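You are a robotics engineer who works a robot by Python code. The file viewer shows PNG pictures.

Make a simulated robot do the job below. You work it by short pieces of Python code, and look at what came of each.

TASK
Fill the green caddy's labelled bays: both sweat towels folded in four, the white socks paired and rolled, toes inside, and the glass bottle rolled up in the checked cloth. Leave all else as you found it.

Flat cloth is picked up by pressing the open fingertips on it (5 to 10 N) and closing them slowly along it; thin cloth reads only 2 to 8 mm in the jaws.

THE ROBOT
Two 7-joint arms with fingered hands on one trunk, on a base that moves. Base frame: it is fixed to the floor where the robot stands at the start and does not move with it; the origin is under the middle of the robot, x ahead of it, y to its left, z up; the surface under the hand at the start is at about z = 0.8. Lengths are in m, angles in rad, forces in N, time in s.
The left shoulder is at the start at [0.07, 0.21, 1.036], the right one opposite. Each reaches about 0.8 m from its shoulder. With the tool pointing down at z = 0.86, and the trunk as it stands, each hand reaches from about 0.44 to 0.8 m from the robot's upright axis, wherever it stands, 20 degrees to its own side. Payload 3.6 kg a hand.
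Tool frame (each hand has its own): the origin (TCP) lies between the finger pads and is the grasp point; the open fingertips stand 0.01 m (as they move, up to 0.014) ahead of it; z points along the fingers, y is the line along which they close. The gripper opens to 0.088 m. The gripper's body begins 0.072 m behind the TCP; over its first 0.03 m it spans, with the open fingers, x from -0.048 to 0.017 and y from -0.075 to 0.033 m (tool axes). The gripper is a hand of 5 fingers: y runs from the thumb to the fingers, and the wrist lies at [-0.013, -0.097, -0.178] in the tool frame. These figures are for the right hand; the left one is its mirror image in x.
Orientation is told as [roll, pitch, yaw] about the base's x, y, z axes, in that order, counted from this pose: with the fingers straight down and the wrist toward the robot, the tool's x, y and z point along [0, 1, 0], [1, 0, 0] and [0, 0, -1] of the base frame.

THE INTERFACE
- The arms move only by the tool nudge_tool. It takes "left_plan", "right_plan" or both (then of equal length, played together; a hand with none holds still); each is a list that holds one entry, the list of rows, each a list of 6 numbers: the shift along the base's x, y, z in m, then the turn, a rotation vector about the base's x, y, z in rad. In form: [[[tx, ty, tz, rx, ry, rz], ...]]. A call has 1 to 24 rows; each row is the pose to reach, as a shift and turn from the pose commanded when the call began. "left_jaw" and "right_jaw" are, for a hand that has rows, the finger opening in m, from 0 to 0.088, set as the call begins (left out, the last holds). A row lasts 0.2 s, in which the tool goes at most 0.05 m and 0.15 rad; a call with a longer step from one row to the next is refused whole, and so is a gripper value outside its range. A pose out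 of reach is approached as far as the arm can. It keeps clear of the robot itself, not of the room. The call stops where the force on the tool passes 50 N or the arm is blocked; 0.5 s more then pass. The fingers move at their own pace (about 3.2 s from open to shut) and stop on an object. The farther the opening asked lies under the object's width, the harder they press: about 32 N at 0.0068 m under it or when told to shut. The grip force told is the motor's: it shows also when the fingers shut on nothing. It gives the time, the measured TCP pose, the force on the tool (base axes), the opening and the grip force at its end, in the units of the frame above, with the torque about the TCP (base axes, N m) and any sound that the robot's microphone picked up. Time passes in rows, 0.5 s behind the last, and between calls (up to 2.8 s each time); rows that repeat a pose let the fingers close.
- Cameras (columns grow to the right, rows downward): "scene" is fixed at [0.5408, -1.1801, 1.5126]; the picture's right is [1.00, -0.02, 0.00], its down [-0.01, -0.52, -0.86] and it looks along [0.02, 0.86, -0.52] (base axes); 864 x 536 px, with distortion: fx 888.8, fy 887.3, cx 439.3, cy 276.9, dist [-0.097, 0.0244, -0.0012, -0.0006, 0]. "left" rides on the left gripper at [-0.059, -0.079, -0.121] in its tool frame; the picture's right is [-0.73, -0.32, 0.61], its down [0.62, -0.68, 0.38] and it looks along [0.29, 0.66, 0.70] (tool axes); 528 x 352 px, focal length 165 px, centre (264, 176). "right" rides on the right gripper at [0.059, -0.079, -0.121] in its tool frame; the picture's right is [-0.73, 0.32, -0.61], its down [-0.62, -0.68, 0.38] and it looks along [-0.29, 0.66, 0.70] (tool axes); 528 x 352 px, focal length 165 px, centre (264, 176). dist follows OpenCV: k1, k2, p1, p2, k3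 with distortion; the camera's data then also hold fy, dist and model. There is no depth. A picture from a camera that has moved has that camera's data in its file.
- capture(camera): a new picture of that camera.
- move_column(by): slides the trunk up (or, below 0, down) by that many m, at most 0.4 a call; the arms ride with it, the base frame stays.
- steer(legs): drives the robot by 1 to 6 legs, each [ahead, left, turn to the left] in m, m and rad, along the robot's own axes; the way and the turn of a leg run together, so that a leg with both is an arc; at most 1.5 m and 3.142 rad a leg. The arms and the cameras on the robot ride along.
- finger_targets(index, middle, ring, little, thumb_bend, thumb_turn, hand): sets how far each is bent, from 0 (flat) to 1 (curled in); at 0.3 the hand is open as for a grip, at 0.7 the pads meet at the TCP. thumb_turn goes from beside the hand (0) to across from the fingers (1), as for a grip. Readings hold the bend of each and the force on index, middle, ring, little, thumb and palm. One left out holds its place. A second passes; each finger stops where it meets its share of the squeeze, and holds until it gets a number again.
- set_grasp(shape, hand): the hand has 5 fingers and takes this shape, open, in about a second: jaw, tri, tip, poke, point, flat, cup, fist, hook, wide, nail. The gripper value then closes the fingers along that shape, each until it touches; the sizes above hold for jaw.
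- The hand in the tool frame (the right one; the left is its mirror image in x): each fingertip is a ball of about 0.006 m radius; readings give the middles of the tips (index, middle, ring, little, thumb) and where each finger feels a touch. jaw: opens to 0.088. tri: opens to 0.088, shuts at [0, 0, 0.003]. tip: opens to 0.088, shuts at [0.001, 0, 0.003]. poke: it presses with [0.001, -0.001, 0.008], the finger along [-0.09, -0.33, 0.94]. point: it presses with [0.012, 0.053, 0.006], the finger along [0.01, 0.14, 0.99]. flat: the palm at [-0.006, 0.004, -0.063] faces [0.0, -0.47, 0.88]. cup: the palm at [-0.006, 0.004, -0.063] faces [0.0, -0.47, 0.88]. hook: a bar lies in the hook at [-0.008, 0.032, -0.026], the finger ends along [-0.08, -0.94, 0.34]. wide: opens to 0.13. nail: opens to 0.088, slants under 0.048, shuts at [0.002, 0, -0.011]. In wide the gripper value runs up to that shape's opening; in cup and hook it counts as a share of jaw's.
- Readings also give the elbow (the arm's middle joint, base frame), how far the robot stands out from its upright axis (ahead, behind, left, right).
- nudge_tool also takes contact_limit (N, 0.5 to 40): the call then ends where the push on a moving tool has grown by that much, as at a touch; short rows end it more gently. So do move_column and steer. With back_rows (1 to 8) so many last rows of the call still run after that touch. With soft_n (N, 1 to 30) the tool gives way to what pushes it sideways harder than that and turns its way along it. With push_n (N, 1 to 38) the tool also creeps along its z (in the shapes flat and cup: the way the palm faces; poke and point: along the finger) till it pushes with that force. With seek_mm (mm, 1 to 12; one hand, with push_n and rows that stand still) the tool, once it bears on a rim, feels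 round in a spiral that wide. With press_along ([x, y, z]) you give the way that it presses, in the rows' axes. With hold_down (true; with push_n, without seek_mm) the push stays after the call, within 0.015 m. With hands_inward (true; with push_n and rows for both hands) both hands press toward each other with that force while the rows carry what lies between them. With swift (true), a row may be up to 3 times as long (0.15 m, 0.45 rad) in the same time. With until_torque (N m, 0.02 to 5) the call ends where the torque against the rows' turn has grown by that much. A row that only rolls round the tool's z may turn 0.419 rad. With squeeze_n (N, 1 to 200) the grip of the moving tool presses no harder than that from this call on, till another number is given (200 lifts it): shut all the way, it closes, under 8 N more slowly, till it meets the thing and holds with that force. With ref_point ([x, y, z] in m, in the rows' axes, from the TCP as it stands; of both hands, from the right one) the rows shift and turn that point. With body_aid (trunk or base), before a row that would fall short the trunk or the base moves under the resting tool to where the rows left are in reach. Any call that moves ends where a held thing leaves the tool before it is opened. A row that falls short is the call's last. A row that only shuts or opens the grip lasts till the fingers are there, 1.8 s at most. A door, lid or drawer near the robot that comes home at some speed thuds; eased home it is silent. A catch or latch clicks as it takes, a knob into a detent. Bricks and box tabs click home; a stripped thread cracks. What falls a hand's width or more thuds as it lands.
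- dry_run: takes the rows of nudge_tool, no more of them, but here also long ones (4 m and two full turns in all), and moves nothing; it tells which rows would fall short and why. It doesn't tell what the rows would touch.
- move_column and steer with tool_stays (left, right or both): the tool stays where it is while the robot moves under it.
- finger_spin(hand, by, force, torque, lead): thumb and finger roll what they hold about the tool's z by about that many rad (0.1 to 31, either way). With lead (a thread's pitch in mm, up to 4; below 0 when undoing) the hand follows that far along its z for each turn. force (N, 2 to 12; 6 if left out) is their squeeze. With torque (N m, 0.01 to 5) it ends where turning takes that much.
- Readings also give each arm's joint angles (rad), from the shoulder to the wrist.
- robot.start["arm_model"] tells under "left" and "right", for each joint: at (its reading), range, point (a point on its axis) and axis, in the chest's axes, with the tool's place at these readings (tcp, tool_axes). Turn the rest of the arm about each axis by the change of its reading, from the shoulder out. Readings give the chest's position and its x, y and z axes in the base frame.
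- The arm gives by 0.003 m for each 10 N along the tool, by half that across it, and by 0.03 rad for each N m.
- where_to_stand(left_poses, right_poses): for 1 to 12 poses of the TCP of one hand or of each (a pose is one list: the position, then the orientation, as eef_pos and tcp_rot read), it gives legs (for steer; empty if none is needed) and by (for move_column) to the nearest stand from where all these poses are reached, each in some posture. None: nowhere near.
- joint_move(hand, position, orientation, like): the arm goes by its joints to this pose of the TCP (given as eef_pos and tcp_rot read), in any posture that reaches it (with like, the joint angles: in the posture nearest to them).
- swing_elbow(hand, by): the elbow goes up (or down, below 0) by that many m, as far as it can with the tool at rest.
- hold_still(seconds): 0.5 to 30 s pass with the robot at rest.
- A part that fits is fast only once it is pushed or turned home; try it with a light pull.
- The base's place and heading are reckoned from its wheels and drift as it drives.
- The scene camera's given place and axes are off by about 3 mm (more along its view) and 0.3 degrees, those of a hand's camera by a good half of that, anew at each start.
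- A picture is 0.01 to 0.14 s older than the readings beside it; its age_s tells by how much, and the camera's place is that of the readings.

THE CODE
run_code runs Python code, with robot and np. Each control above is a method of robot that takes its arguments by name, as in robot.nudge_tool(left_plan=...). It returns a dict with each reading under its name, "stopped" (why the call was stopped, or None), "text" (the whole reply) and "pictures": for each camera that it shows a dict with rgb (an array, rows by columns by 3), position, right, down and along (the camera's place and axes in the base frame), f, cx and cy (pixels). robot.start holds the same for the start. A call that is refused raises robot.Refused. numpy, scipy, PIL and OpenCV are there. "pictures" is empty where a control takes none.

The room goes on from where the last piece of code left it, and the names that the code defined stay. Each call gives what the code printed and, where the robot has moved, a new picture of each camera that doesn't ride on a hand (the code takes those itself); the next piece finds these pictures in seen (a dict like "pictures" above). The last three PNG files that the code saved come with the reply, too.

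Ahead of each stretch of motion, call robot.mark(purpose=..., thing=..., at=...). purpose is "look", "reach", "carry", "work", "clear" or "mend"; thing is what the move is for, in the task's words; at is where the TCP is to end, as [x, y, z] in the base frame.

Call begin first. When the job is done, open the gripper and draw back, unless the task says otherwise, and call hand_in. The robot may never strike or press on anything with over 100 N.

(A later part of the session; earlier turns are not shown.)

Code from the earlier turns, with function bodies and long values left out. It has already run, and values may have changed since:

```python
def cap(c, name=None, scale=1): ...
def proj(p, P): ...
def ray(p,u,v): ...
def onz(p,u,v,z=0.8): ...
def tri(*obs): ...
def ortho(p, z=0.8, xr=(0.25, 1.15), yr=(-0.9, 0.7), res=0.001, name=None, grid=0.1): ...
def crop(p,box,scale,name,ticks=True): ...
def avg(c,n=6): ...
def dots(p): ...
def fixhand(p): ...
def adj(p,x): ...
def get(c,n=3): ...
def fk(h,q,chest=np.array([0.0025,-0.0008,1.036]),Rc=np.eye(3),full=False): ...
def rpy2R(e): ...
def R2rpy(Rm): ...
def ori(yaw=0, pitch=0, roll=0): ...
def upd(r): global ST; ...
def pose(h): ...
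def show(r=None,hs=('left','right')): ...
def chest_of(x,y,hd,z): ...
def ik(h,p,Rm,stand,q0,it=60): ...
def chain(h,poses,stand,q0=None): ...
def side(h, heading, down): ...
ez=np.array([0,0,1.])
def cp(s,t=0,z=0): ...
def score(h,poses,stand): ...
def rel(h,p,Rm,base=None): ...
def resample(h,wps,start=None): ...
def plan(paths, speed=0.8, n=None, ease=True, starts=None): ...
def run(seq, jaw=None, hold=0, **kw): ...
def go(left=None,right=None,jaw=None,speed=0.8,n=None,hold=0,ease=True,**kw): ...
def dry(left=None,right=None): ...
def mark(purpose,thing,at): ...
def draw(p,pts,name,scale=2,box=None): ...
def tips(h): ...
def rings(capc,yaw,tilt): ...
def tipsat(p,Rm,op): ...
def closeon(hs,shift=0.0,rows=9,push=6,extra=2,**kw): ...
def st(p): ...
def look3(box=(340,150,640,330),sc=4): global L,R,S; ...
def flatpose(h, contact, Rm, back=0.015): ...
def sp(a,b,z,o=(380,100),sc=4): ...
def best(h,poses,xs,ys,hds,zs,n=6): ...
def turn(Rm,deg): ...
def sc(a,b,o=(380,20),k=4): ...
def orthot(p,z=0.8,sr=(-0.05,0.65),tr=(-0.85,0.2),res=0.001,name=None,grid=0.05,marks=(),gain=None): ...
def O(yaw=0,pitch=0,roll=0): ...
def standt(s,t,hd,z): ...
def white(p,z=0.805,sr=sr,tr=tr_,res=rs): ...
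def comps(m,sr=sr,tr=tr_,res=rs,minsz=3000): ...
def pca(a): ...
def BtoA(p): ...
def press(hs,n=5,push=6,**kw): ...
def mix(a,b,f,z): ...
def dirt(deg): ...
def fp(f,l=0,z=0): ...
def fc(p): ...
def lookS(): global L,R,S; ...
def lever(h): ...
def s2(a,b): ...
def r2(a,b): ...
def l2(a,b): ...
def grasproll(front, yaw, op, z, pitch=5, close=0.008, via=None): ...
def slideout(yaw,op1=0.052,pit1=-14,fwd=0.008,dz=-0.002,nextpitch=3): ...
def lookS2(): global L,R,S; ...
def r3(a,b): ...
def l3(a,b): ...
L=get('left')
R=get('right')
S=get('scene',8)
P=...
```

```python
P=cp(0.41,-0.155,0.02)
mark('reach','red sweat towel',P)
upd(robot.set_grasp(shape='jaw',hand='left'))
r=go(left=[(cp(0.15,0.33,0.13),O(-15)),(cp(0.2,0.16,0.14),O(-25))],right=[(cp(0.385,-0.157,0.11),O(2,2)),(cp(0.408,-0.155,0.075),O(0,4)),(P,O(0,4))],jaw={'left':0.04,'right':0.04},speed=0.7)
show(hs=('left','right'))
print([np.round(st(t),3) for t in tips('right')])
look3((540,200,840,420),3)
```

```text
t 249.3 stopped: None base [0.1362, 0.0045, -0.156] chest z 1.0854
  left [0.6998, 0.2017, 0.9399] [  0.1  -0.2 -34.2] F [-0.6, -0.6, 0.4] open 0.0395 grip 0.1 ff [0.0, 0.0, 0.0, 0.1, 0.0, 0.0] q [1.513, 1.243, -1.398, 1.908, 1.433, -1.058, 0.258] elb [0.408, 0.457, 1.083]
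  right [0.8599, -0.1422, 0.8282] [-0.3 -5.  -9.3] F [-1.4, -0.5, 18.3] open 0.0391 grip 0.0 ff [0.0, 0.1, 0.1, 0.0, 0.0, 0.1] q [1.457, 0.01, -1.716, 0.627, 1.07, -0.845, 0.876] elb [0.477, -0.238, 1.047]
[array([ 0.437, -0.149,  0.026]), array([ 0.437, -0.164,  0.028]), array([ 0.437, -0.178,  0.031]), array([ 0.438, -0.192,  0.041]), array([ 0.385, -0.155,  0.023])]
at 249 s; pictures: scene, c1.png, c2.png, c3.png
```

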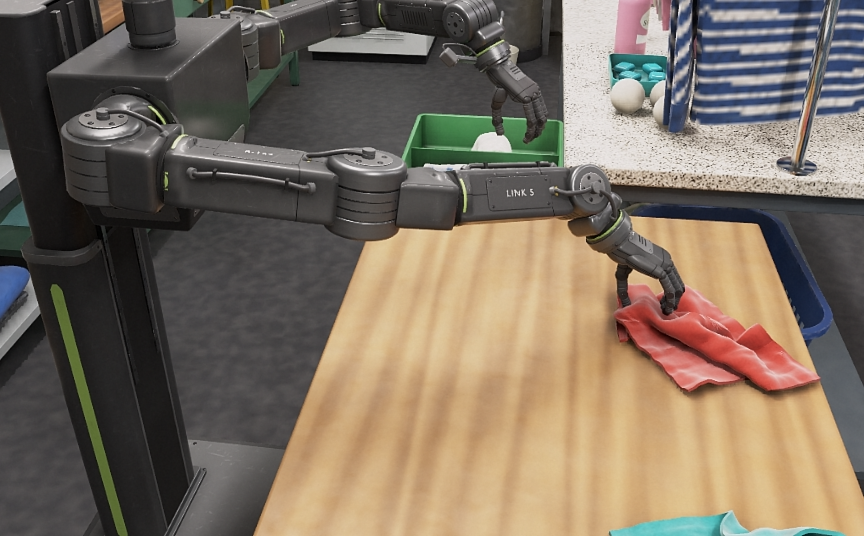

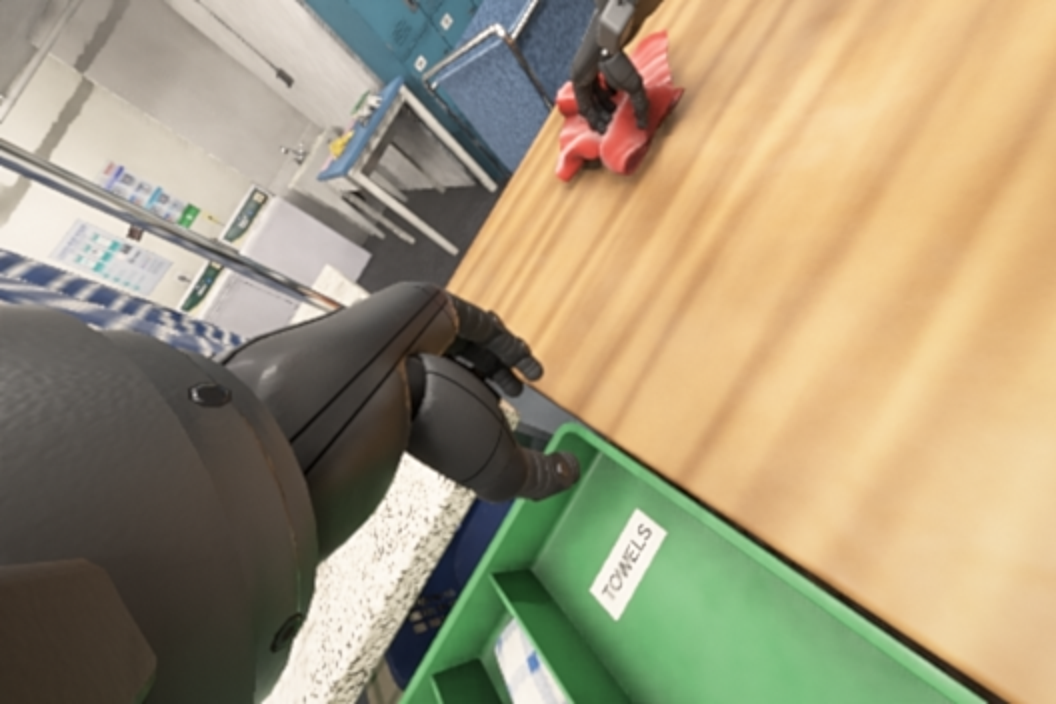

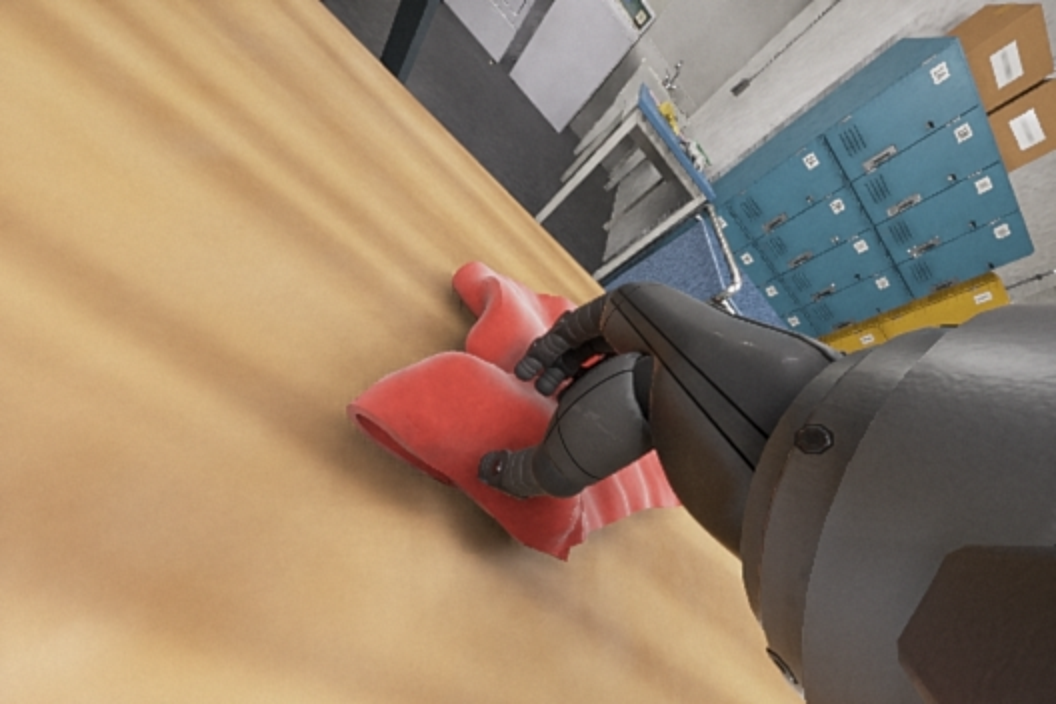

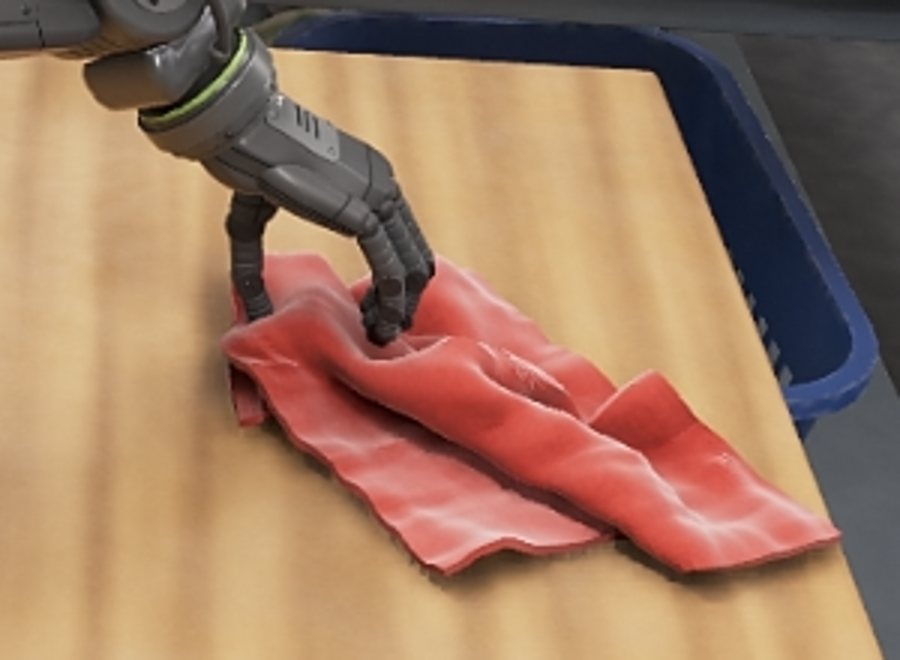

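```python
E=cp(0.135,-0.16,0.033)
mark('work','red sweat towel',E)
p0,R0_=pose('right')
n=14
rows=[]
for i in range(1,n+1):
    f=(1-np.cos(np.pi*i/n))/2*0.5+0.5*i/n
    z=0.028+0.005*min(1,i/2)
    rows.append((cp(0.411+(0.135-0.411)*f,-0.155+(-0.005)*f,z),O(66*f,5-2*f)))
r=run({'right':rows},push_n=6)
show(hs=('right',))
print([np.round(st(t),3) for t in tips('right')])
look3((380,200,720,420),3)
```

```text
t 252.7 stopped: None base [0.1362, 0.0045, -0.156] chest z 1.0854
  right [0.5865, -0.1039, 0.8313] [ 0.3 -2.5 57.1] F [3.4, -0.7, 8.8] open 0.0333 grip 0.9 ff [0.0, 0.0, 0.0, 0.0, 0.0, 0.1] q [1.489, 0.754, -1.735, 1.988, 1.332, -0.707, 0.148] elb [0.382, -0.44, 1.061]
[array([ 0.141, -0.136,  0.029]), array([ 0.153, -0.143,  0.029]), array([ 0.163, -0.152,  0.032]), array([ 0.176, -0.157,  0.042]), array([ 0.126, -0.178,  0.028])]
at 253 s; pictures: scene, c1.png, c2.png, c3.png
```

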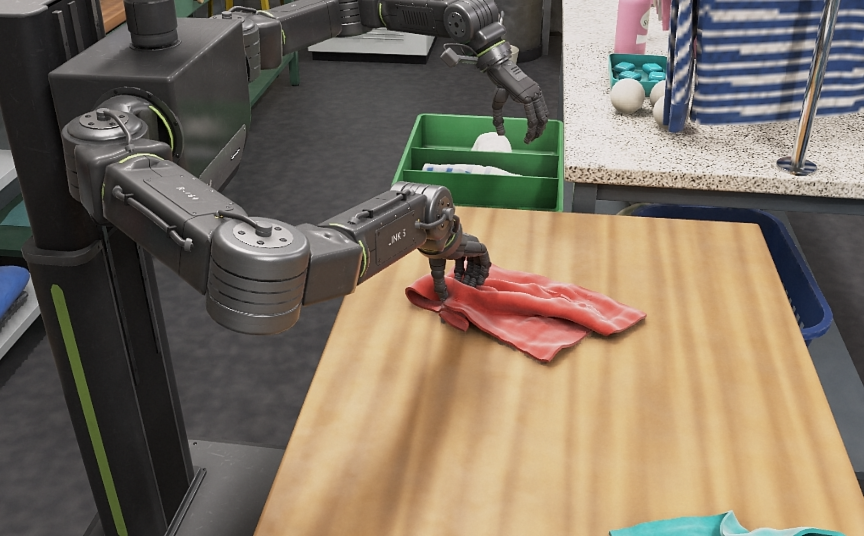

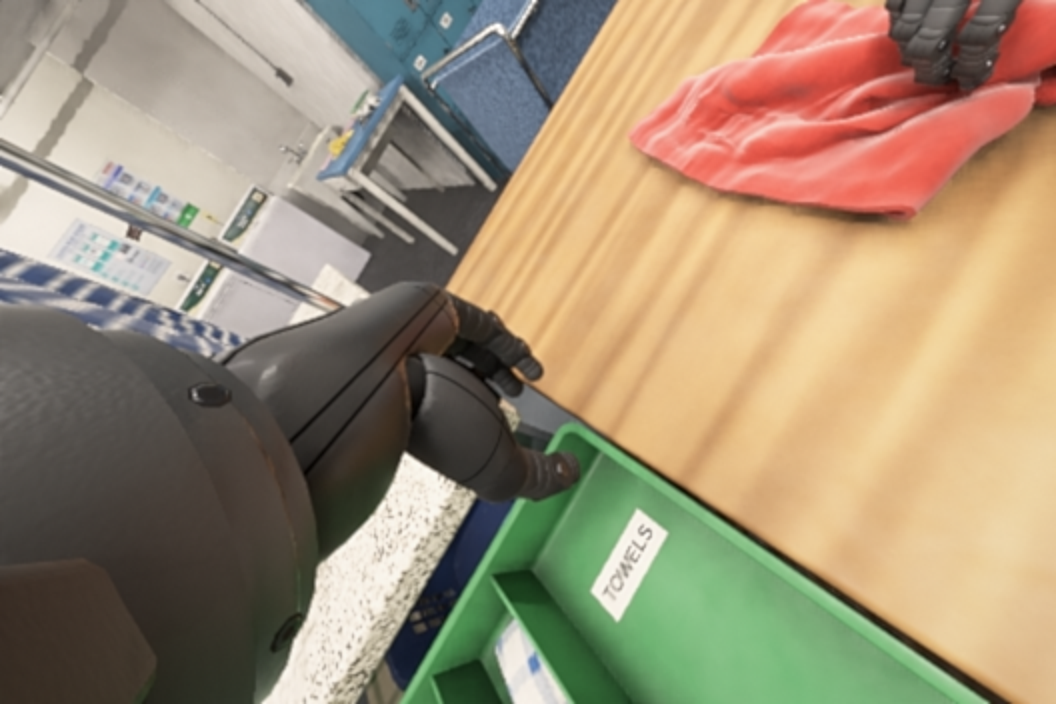

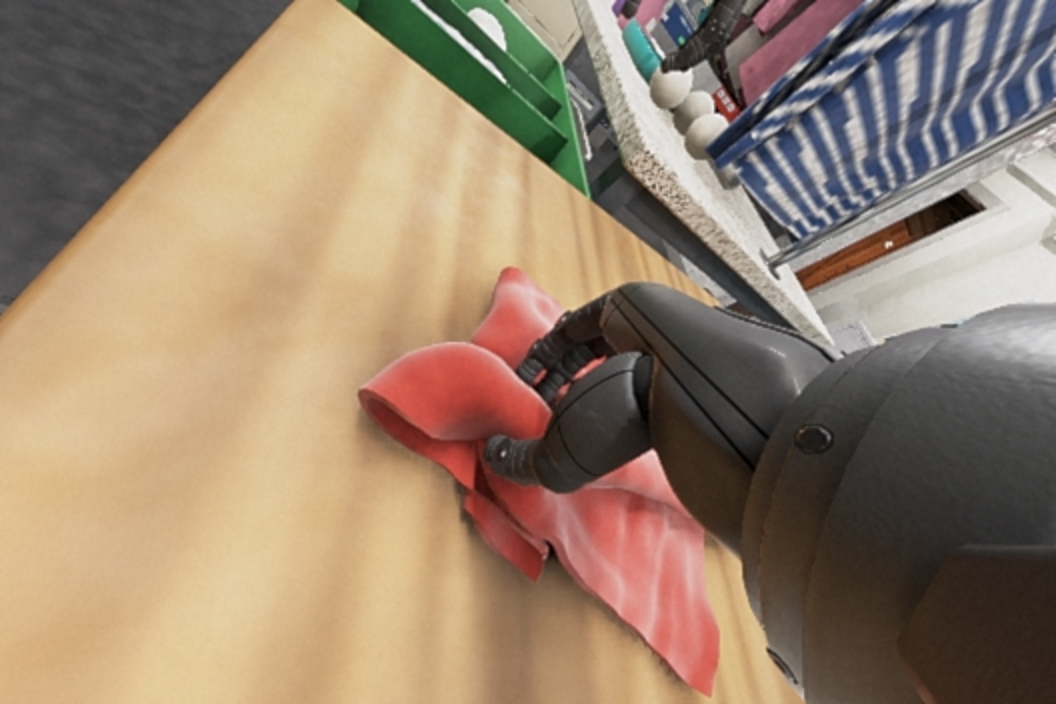

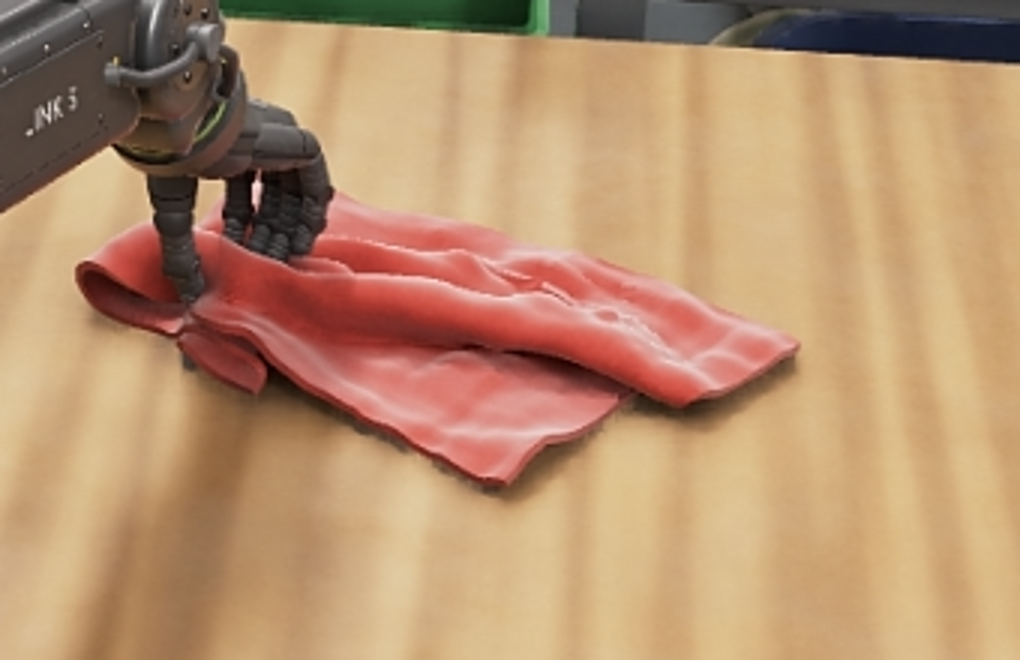

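```python
orthot(S,0.808,(0.03,0.5),(-0.35,0.05),0.0005,'o1.png',0.05)
orthot(L,0.808,(0.03,0.5),(-0.35,0.05),0.0005,'o2.png',0.05)
orthot(R,0.808,(0.03,0.5),(-0.35,0.05),0.0005,'o3.png',0.05)
print(st(tri((S,646,315),(L,315,69))), st(tri((S,546,361),(R,355,348))))
```

```text
Traceback (most recent call last):
  File "code96", line 4, in <module>
    print(st(tri((S,646,315),(L,315,69))), st(tri((S,546,361),(R,355,348))))
          ~~^^^^^^^^^^^^^^^^^^^^^^^^^^^^^
  File "code20", line 2, in st
    def st(p): d=np.array(p)-C0; return np.array([d@u,d@v,d[2]])
                 ~~~~~~~~^^^
ValueError: setting an array element with a sequence. The requested array has an inhomogeneous shape after 1 dimensions. The detected shape was (2,) + inhomogeneous part.
at 253 s; pictures: o1.png, o2.png, o3.png
```

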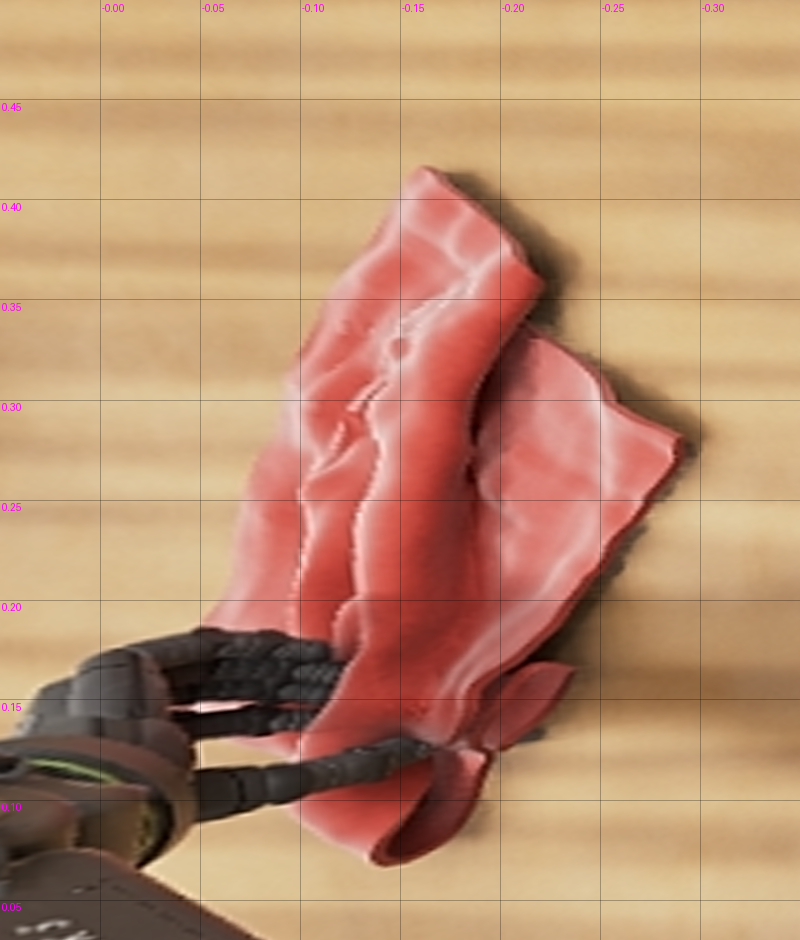

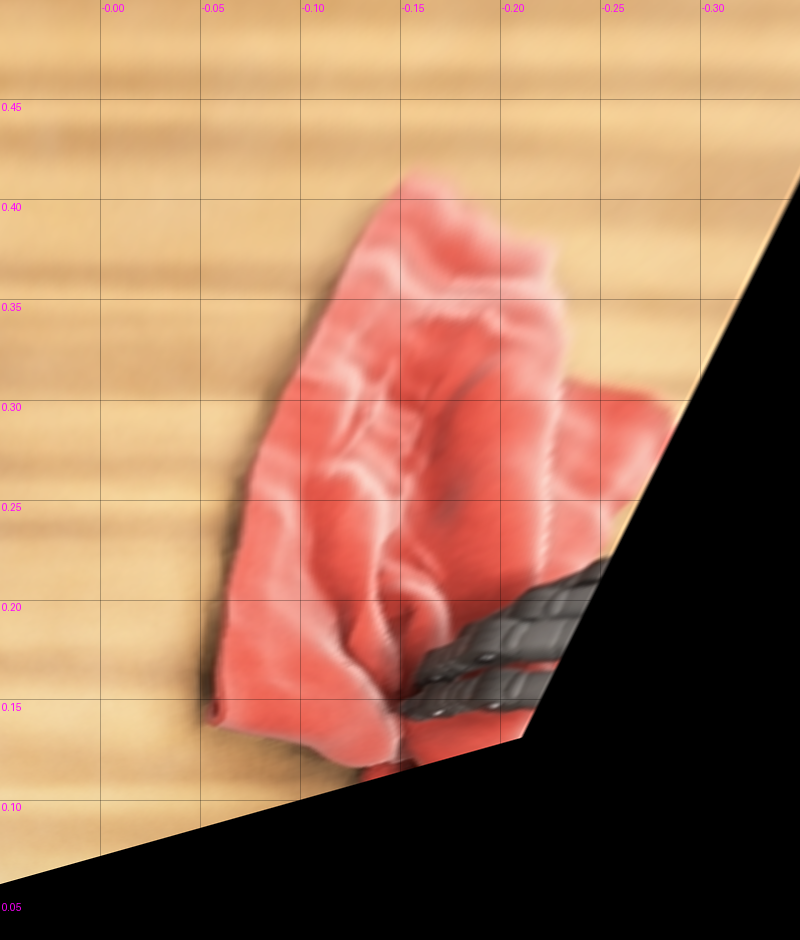

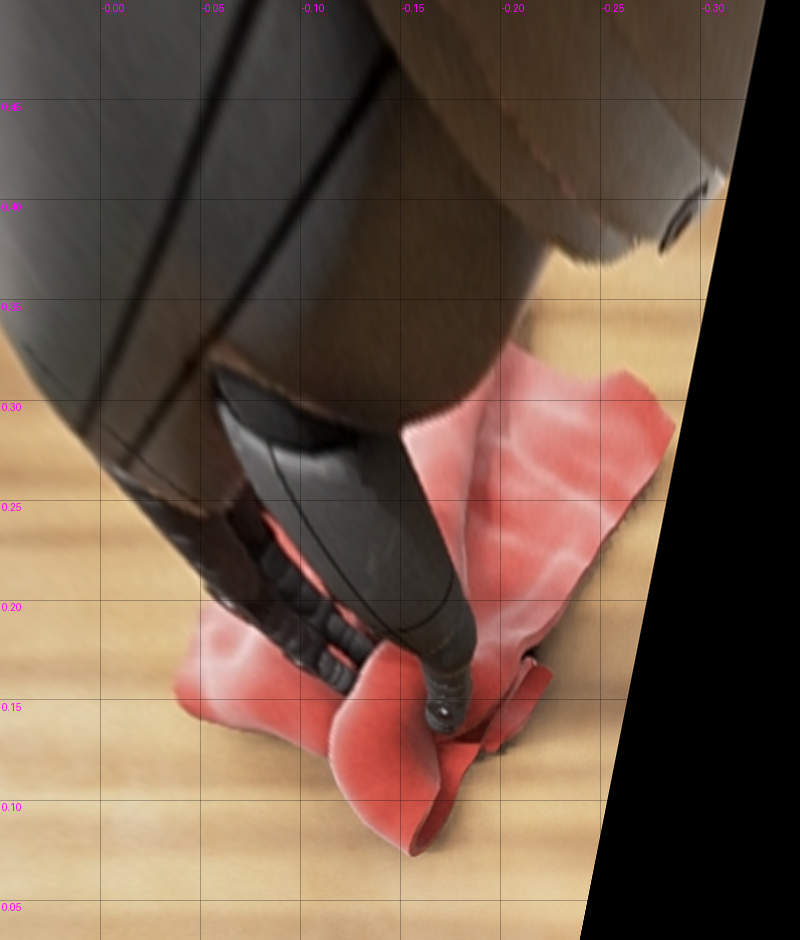

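```python
S=get('scene',8);L=get('left',6);R=get('right',6)
crop(S,(520,290,660,375),7,'o1.png')
crop(L,(305,10,405,110),8,'o2.png')
crop(R,(300,270,380,352),8,'o3.png')
std=standt(-0.325,-0.12,0,1.085)
for yw in (-50,-40,-30,-20,-10):
    print(yw,score('left',[(cp(0.395,-0.165,0.012),O(yw)),(cp(0.395,-0.165,0.012),O(yw,5))],std),score('right',[(cp(0.275,-0.265,0.012),O(yw)),(cp(0.275,-0.265,0.07),O(yw))],std))
```

```text
-50 [-0.4122 -0.2482] [0.0745 0.0726]
-40 [-0.2361 -0.0734] [0.1047 0.1046]
-30 [-0.1718  0.0718] [0.14   0.1387]
-20 [-0.1119  0.1845] [0.1867 0.1799]
-10 [-0.1029  0.1838] [0.2488 0.232 ]
at 253 s; pictures: o1.png, o2.png, o3.png
```

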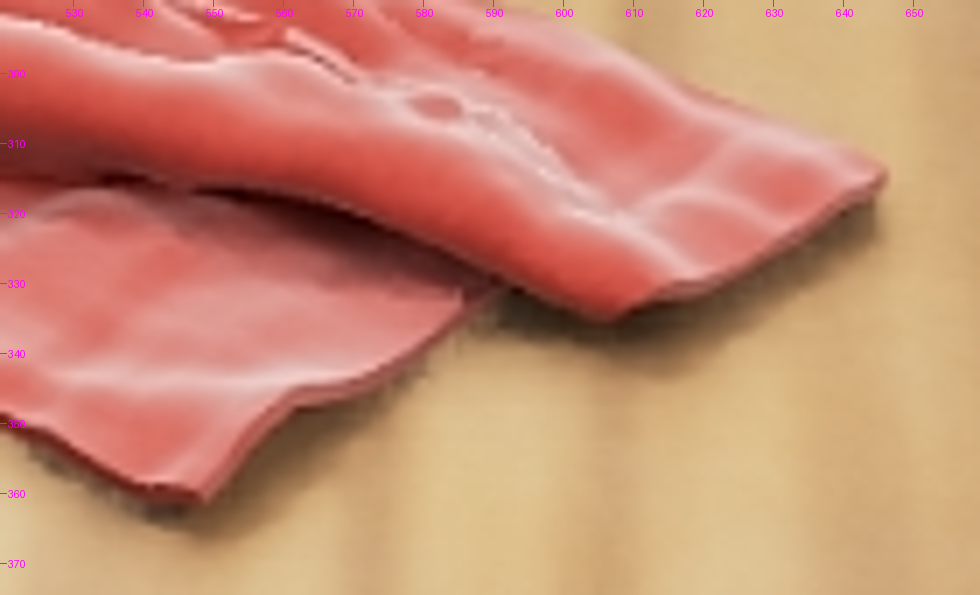

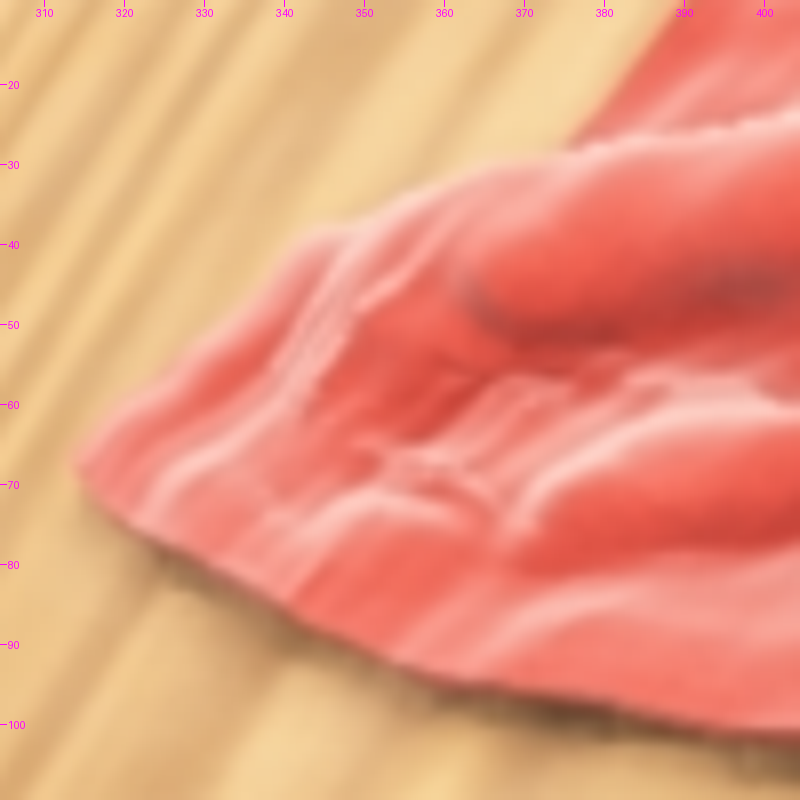

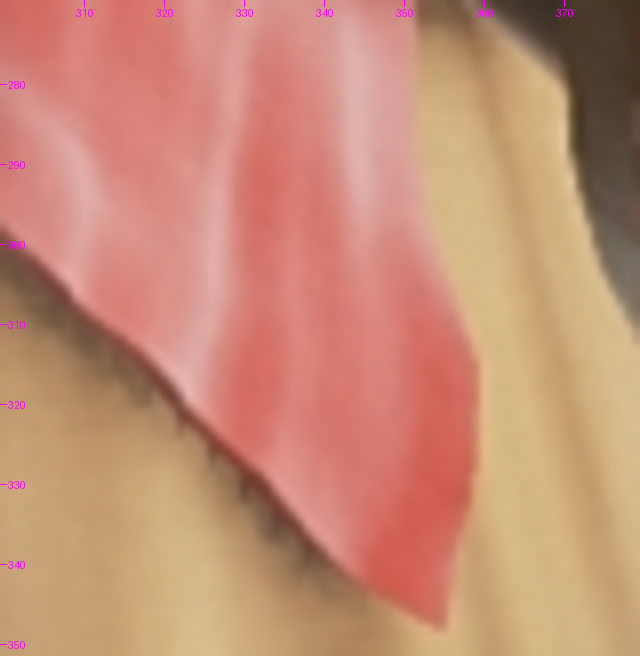

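```python
E=cp(0.08,-0.255,0.03)
print(score('right',[(E,O(90))],std))
mark('work','red sweat towel',E)
p0,R0_=pose('right'); s0=st(p0)
n=7
rows=[]
for i in range(1,n+1):
    f=(1-np.cos(np.pi*i/n))/2*0.5+0.5*i/n
    rows.append((cp(s0[0]+(0.08-s0[0])*f,s0[1]+(-0.255-s0[1])*f,s0[2]),turn(R0_,24*f)))
r=run({'right':rows},push_n=6)
show(hs=('right',))
S=get('scene',6);L=get('left',4);R=get('right',4)
orthot(S,0.808,(0.0,0.42),(-0.4,0.0),0.0005,'o1.png',0.05)
orthot(L,0.808,(0.0,0.42),(-0.4,0.0),0.0005,'o2.png',0.05)
crop(S,(350,260,630,400),4,'o3.png')
```

```text
[0.4445]
t 254.7 stopped: None base [0.1362, 0.0045, -0.156] chest z 1.0854
  right [0.5168, -0.1887, 0.8313] [ 0.  -2.3 81. ] F [2.3, 2.6, 8.2] open 0.0334 grip 0.3 ff [0.1, 0.1, 0.0, 0.1, 0.0, 0.0] q [1.429, 1.061, -1.67, 2.068, 1.855, -0.852, -0.754] elb [0.303, -0.493, 1.058]
at 255 s; pictures: scene, o1.png, o2.png, o3.png
```

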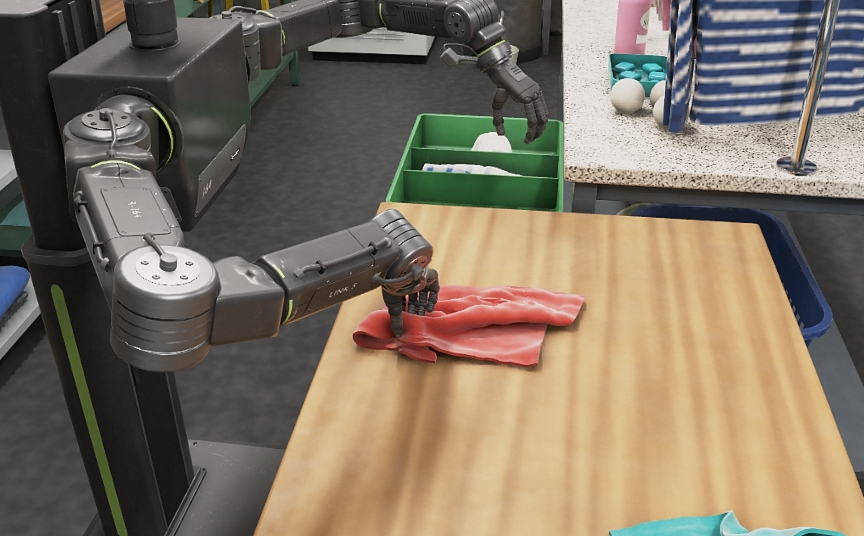

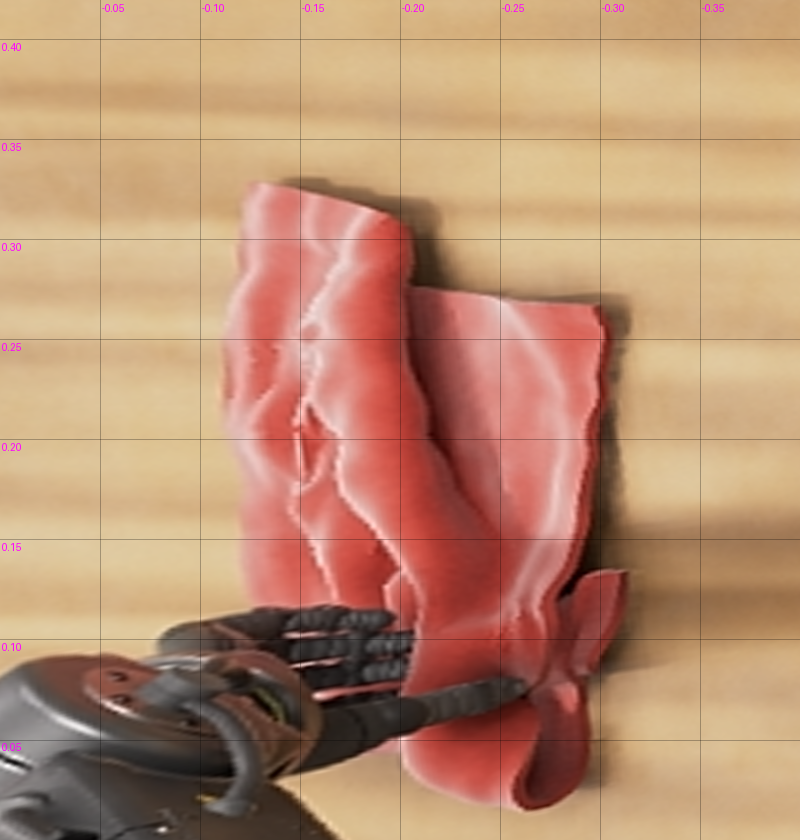

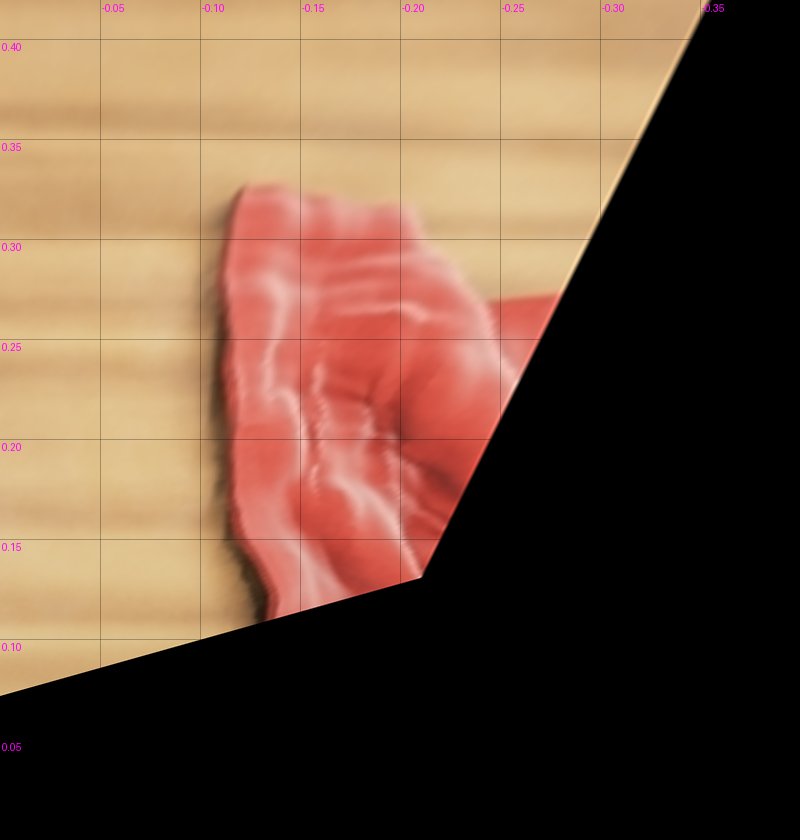

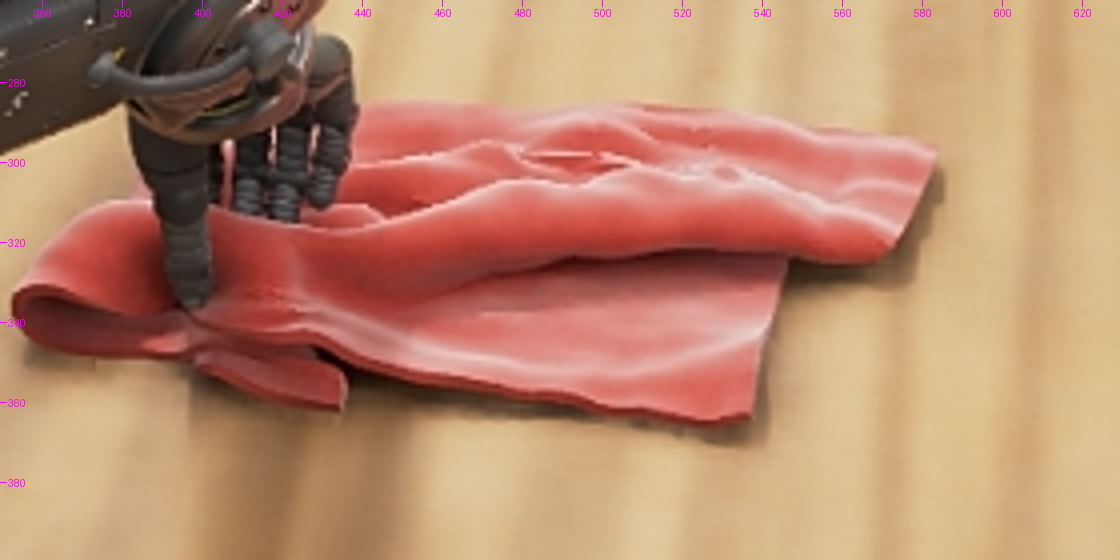

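```python
GB=cp(0.291,-0.140,0.022)
mark('reach','red sweat towel',GB)
p0,R0_=pose('right')
r=go(left=[(cp(0.26,-0.04,0.11),O(-18)),(cp(0.288,-0.132,0.06),O(-14)),(GB,O(-14))],
     right=[(p0+ez*0.05,R0_),(cp(0.14,-0.32,0.10),O(50)),(cp(0.2,-0.36,0.09),O(15))],jaw={'left':0.04,'right':0.04},speed=0.75)
show(hs=('left','right'))
r=press(['left'],6,6)
show(hs=('left',)); print(lever('left'))
print([np.round(st(t),3) for t in tips('left')])
look3((440,220,680,400),4)
```

```text
t 260.3 stopped: None base [0.1362, 0.0045, -0.156] chest z 1.0848
  left [0.7427, -0.1083, 0.8223] [  0.2   0.4 -23.1] F [-0.1, -0.3, 0.0] open 0.0395 grip 0.2 ff [0.0, 0.0, 0.0, 0.0, 0.0, 0.0] q [1.407, 0.281, -1.595, 1.384, 0.887, -1.091, 1.025] elb [0.543, 0.209, 1.035]
  right [0.6186, -0.312, 0.8868] [0.5 0.6 6.3] F [-0.1, -0.2, 0.3] open 0.0403 grip 0.0 ff [0.0, 0.0, 0.0, 0.1, 0.0, 0.0] q [1.628, 1.136, -1.696, 2.009, 1.148, -0.983, 0.747] elb [0.284, -0.503, 1.09]
t 261.9 stopped: None base [0.1362, 0.0045, -0.156] chest z 1.0849
  left [0.7425, -0.109, 0.8129] [  0.2   0.2 -23.2] F [0.5, 0.0, 4.8] open 0.0395 grip 0.1 ff [0.1, 0.0, 0.0, 0.0, 0.0, 0.0] q [1.389, 0.276, -1.6, 1.372, 0.867, -1.075, 1.03] elb [0.542, 0.208, 1.029]
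0.0025
[array([ 0.313, -0.152,  0.008]), array([ 0.317, -0.138,  0.011]), array([ 0.322, -0.125,  0.013]), array([ 0.327, -0.113,  0.023]), array([ 0.265, -0.134,  0.011])]
at 262 s; pictures: scene, c1.png, c2.png, c3.png
```

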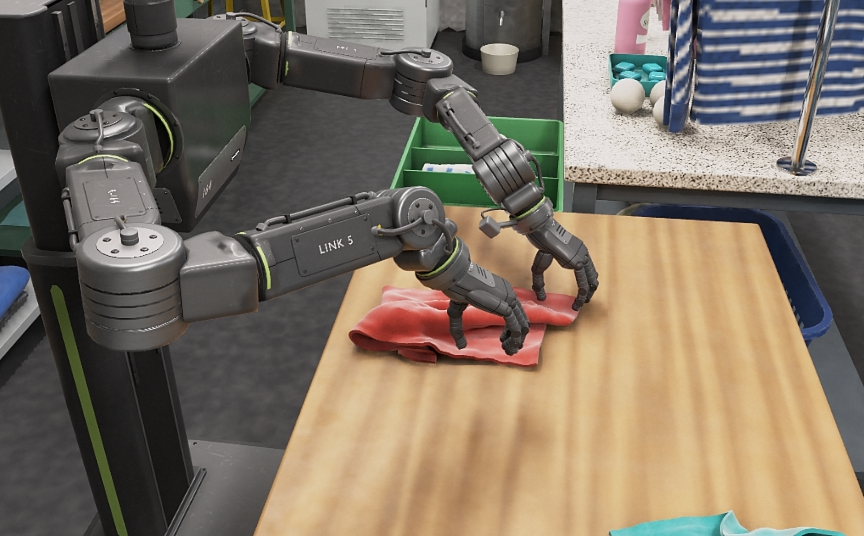

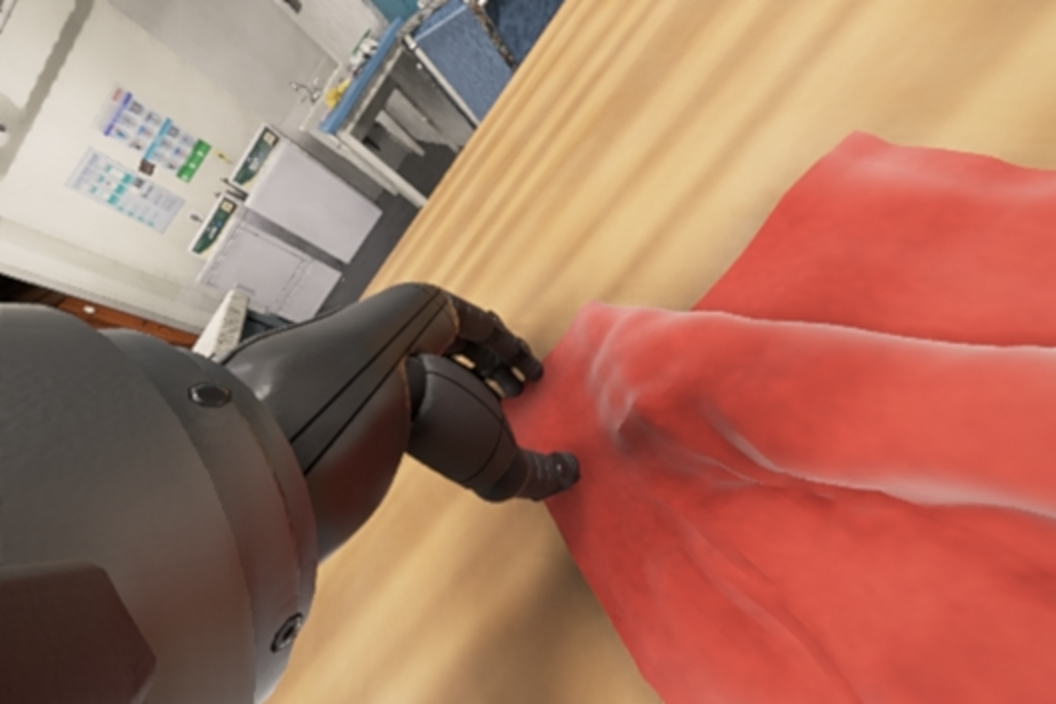

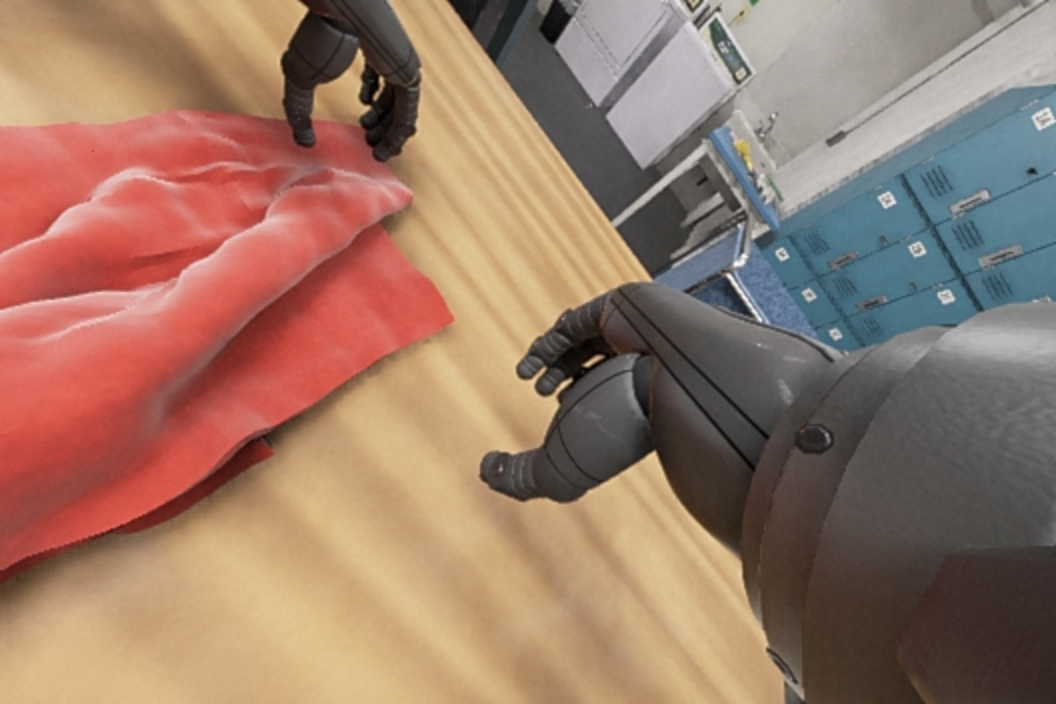

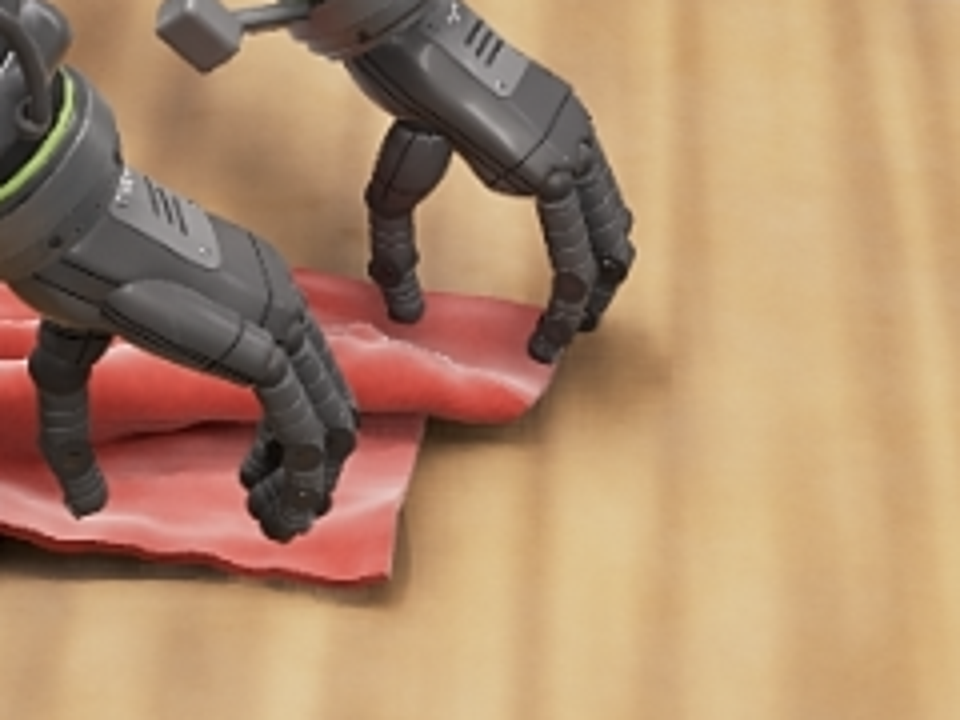

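```python
r=closeon(['left'],shift=-0.014,rows=6,extra=3,squeeze_n=20)
show(hs=('left',)); print([np.round(st(t),3) for t in tips('left')])
look3((480,230,640,350),6)
crop(R,(120,20,240,130),8,'c2.png')
```

```text
t 264.2 stopped: None base [0.1362, 0.0045, -0.156] chest z 1.0848
  left [0.7298, -0.1031, 0.8131] [  0.2   0.3 -23.1] F [0.0, -1.6, 6.5] open 0.0 grip 20.4 ff [0.0, 0.0, 0.0, 0.0, 0.0, 0.0] q [1.384, 0.311, -1.6, 1.449, 0.845, -1.103, 1.068] elb [0.541, 0.218, 1.028]
[array([ 0.28 , -0.141,  0.009]), array([ 0.283, -0.129,  0.009]), array([ 0.282, -0.115,  0.012]), array([ 0.285, -0.103,  0.023]), array([ 0.268, -0.134,  0.011])]
at 264 s; pictures: scene, c1.png, c3.png, c2.png
```

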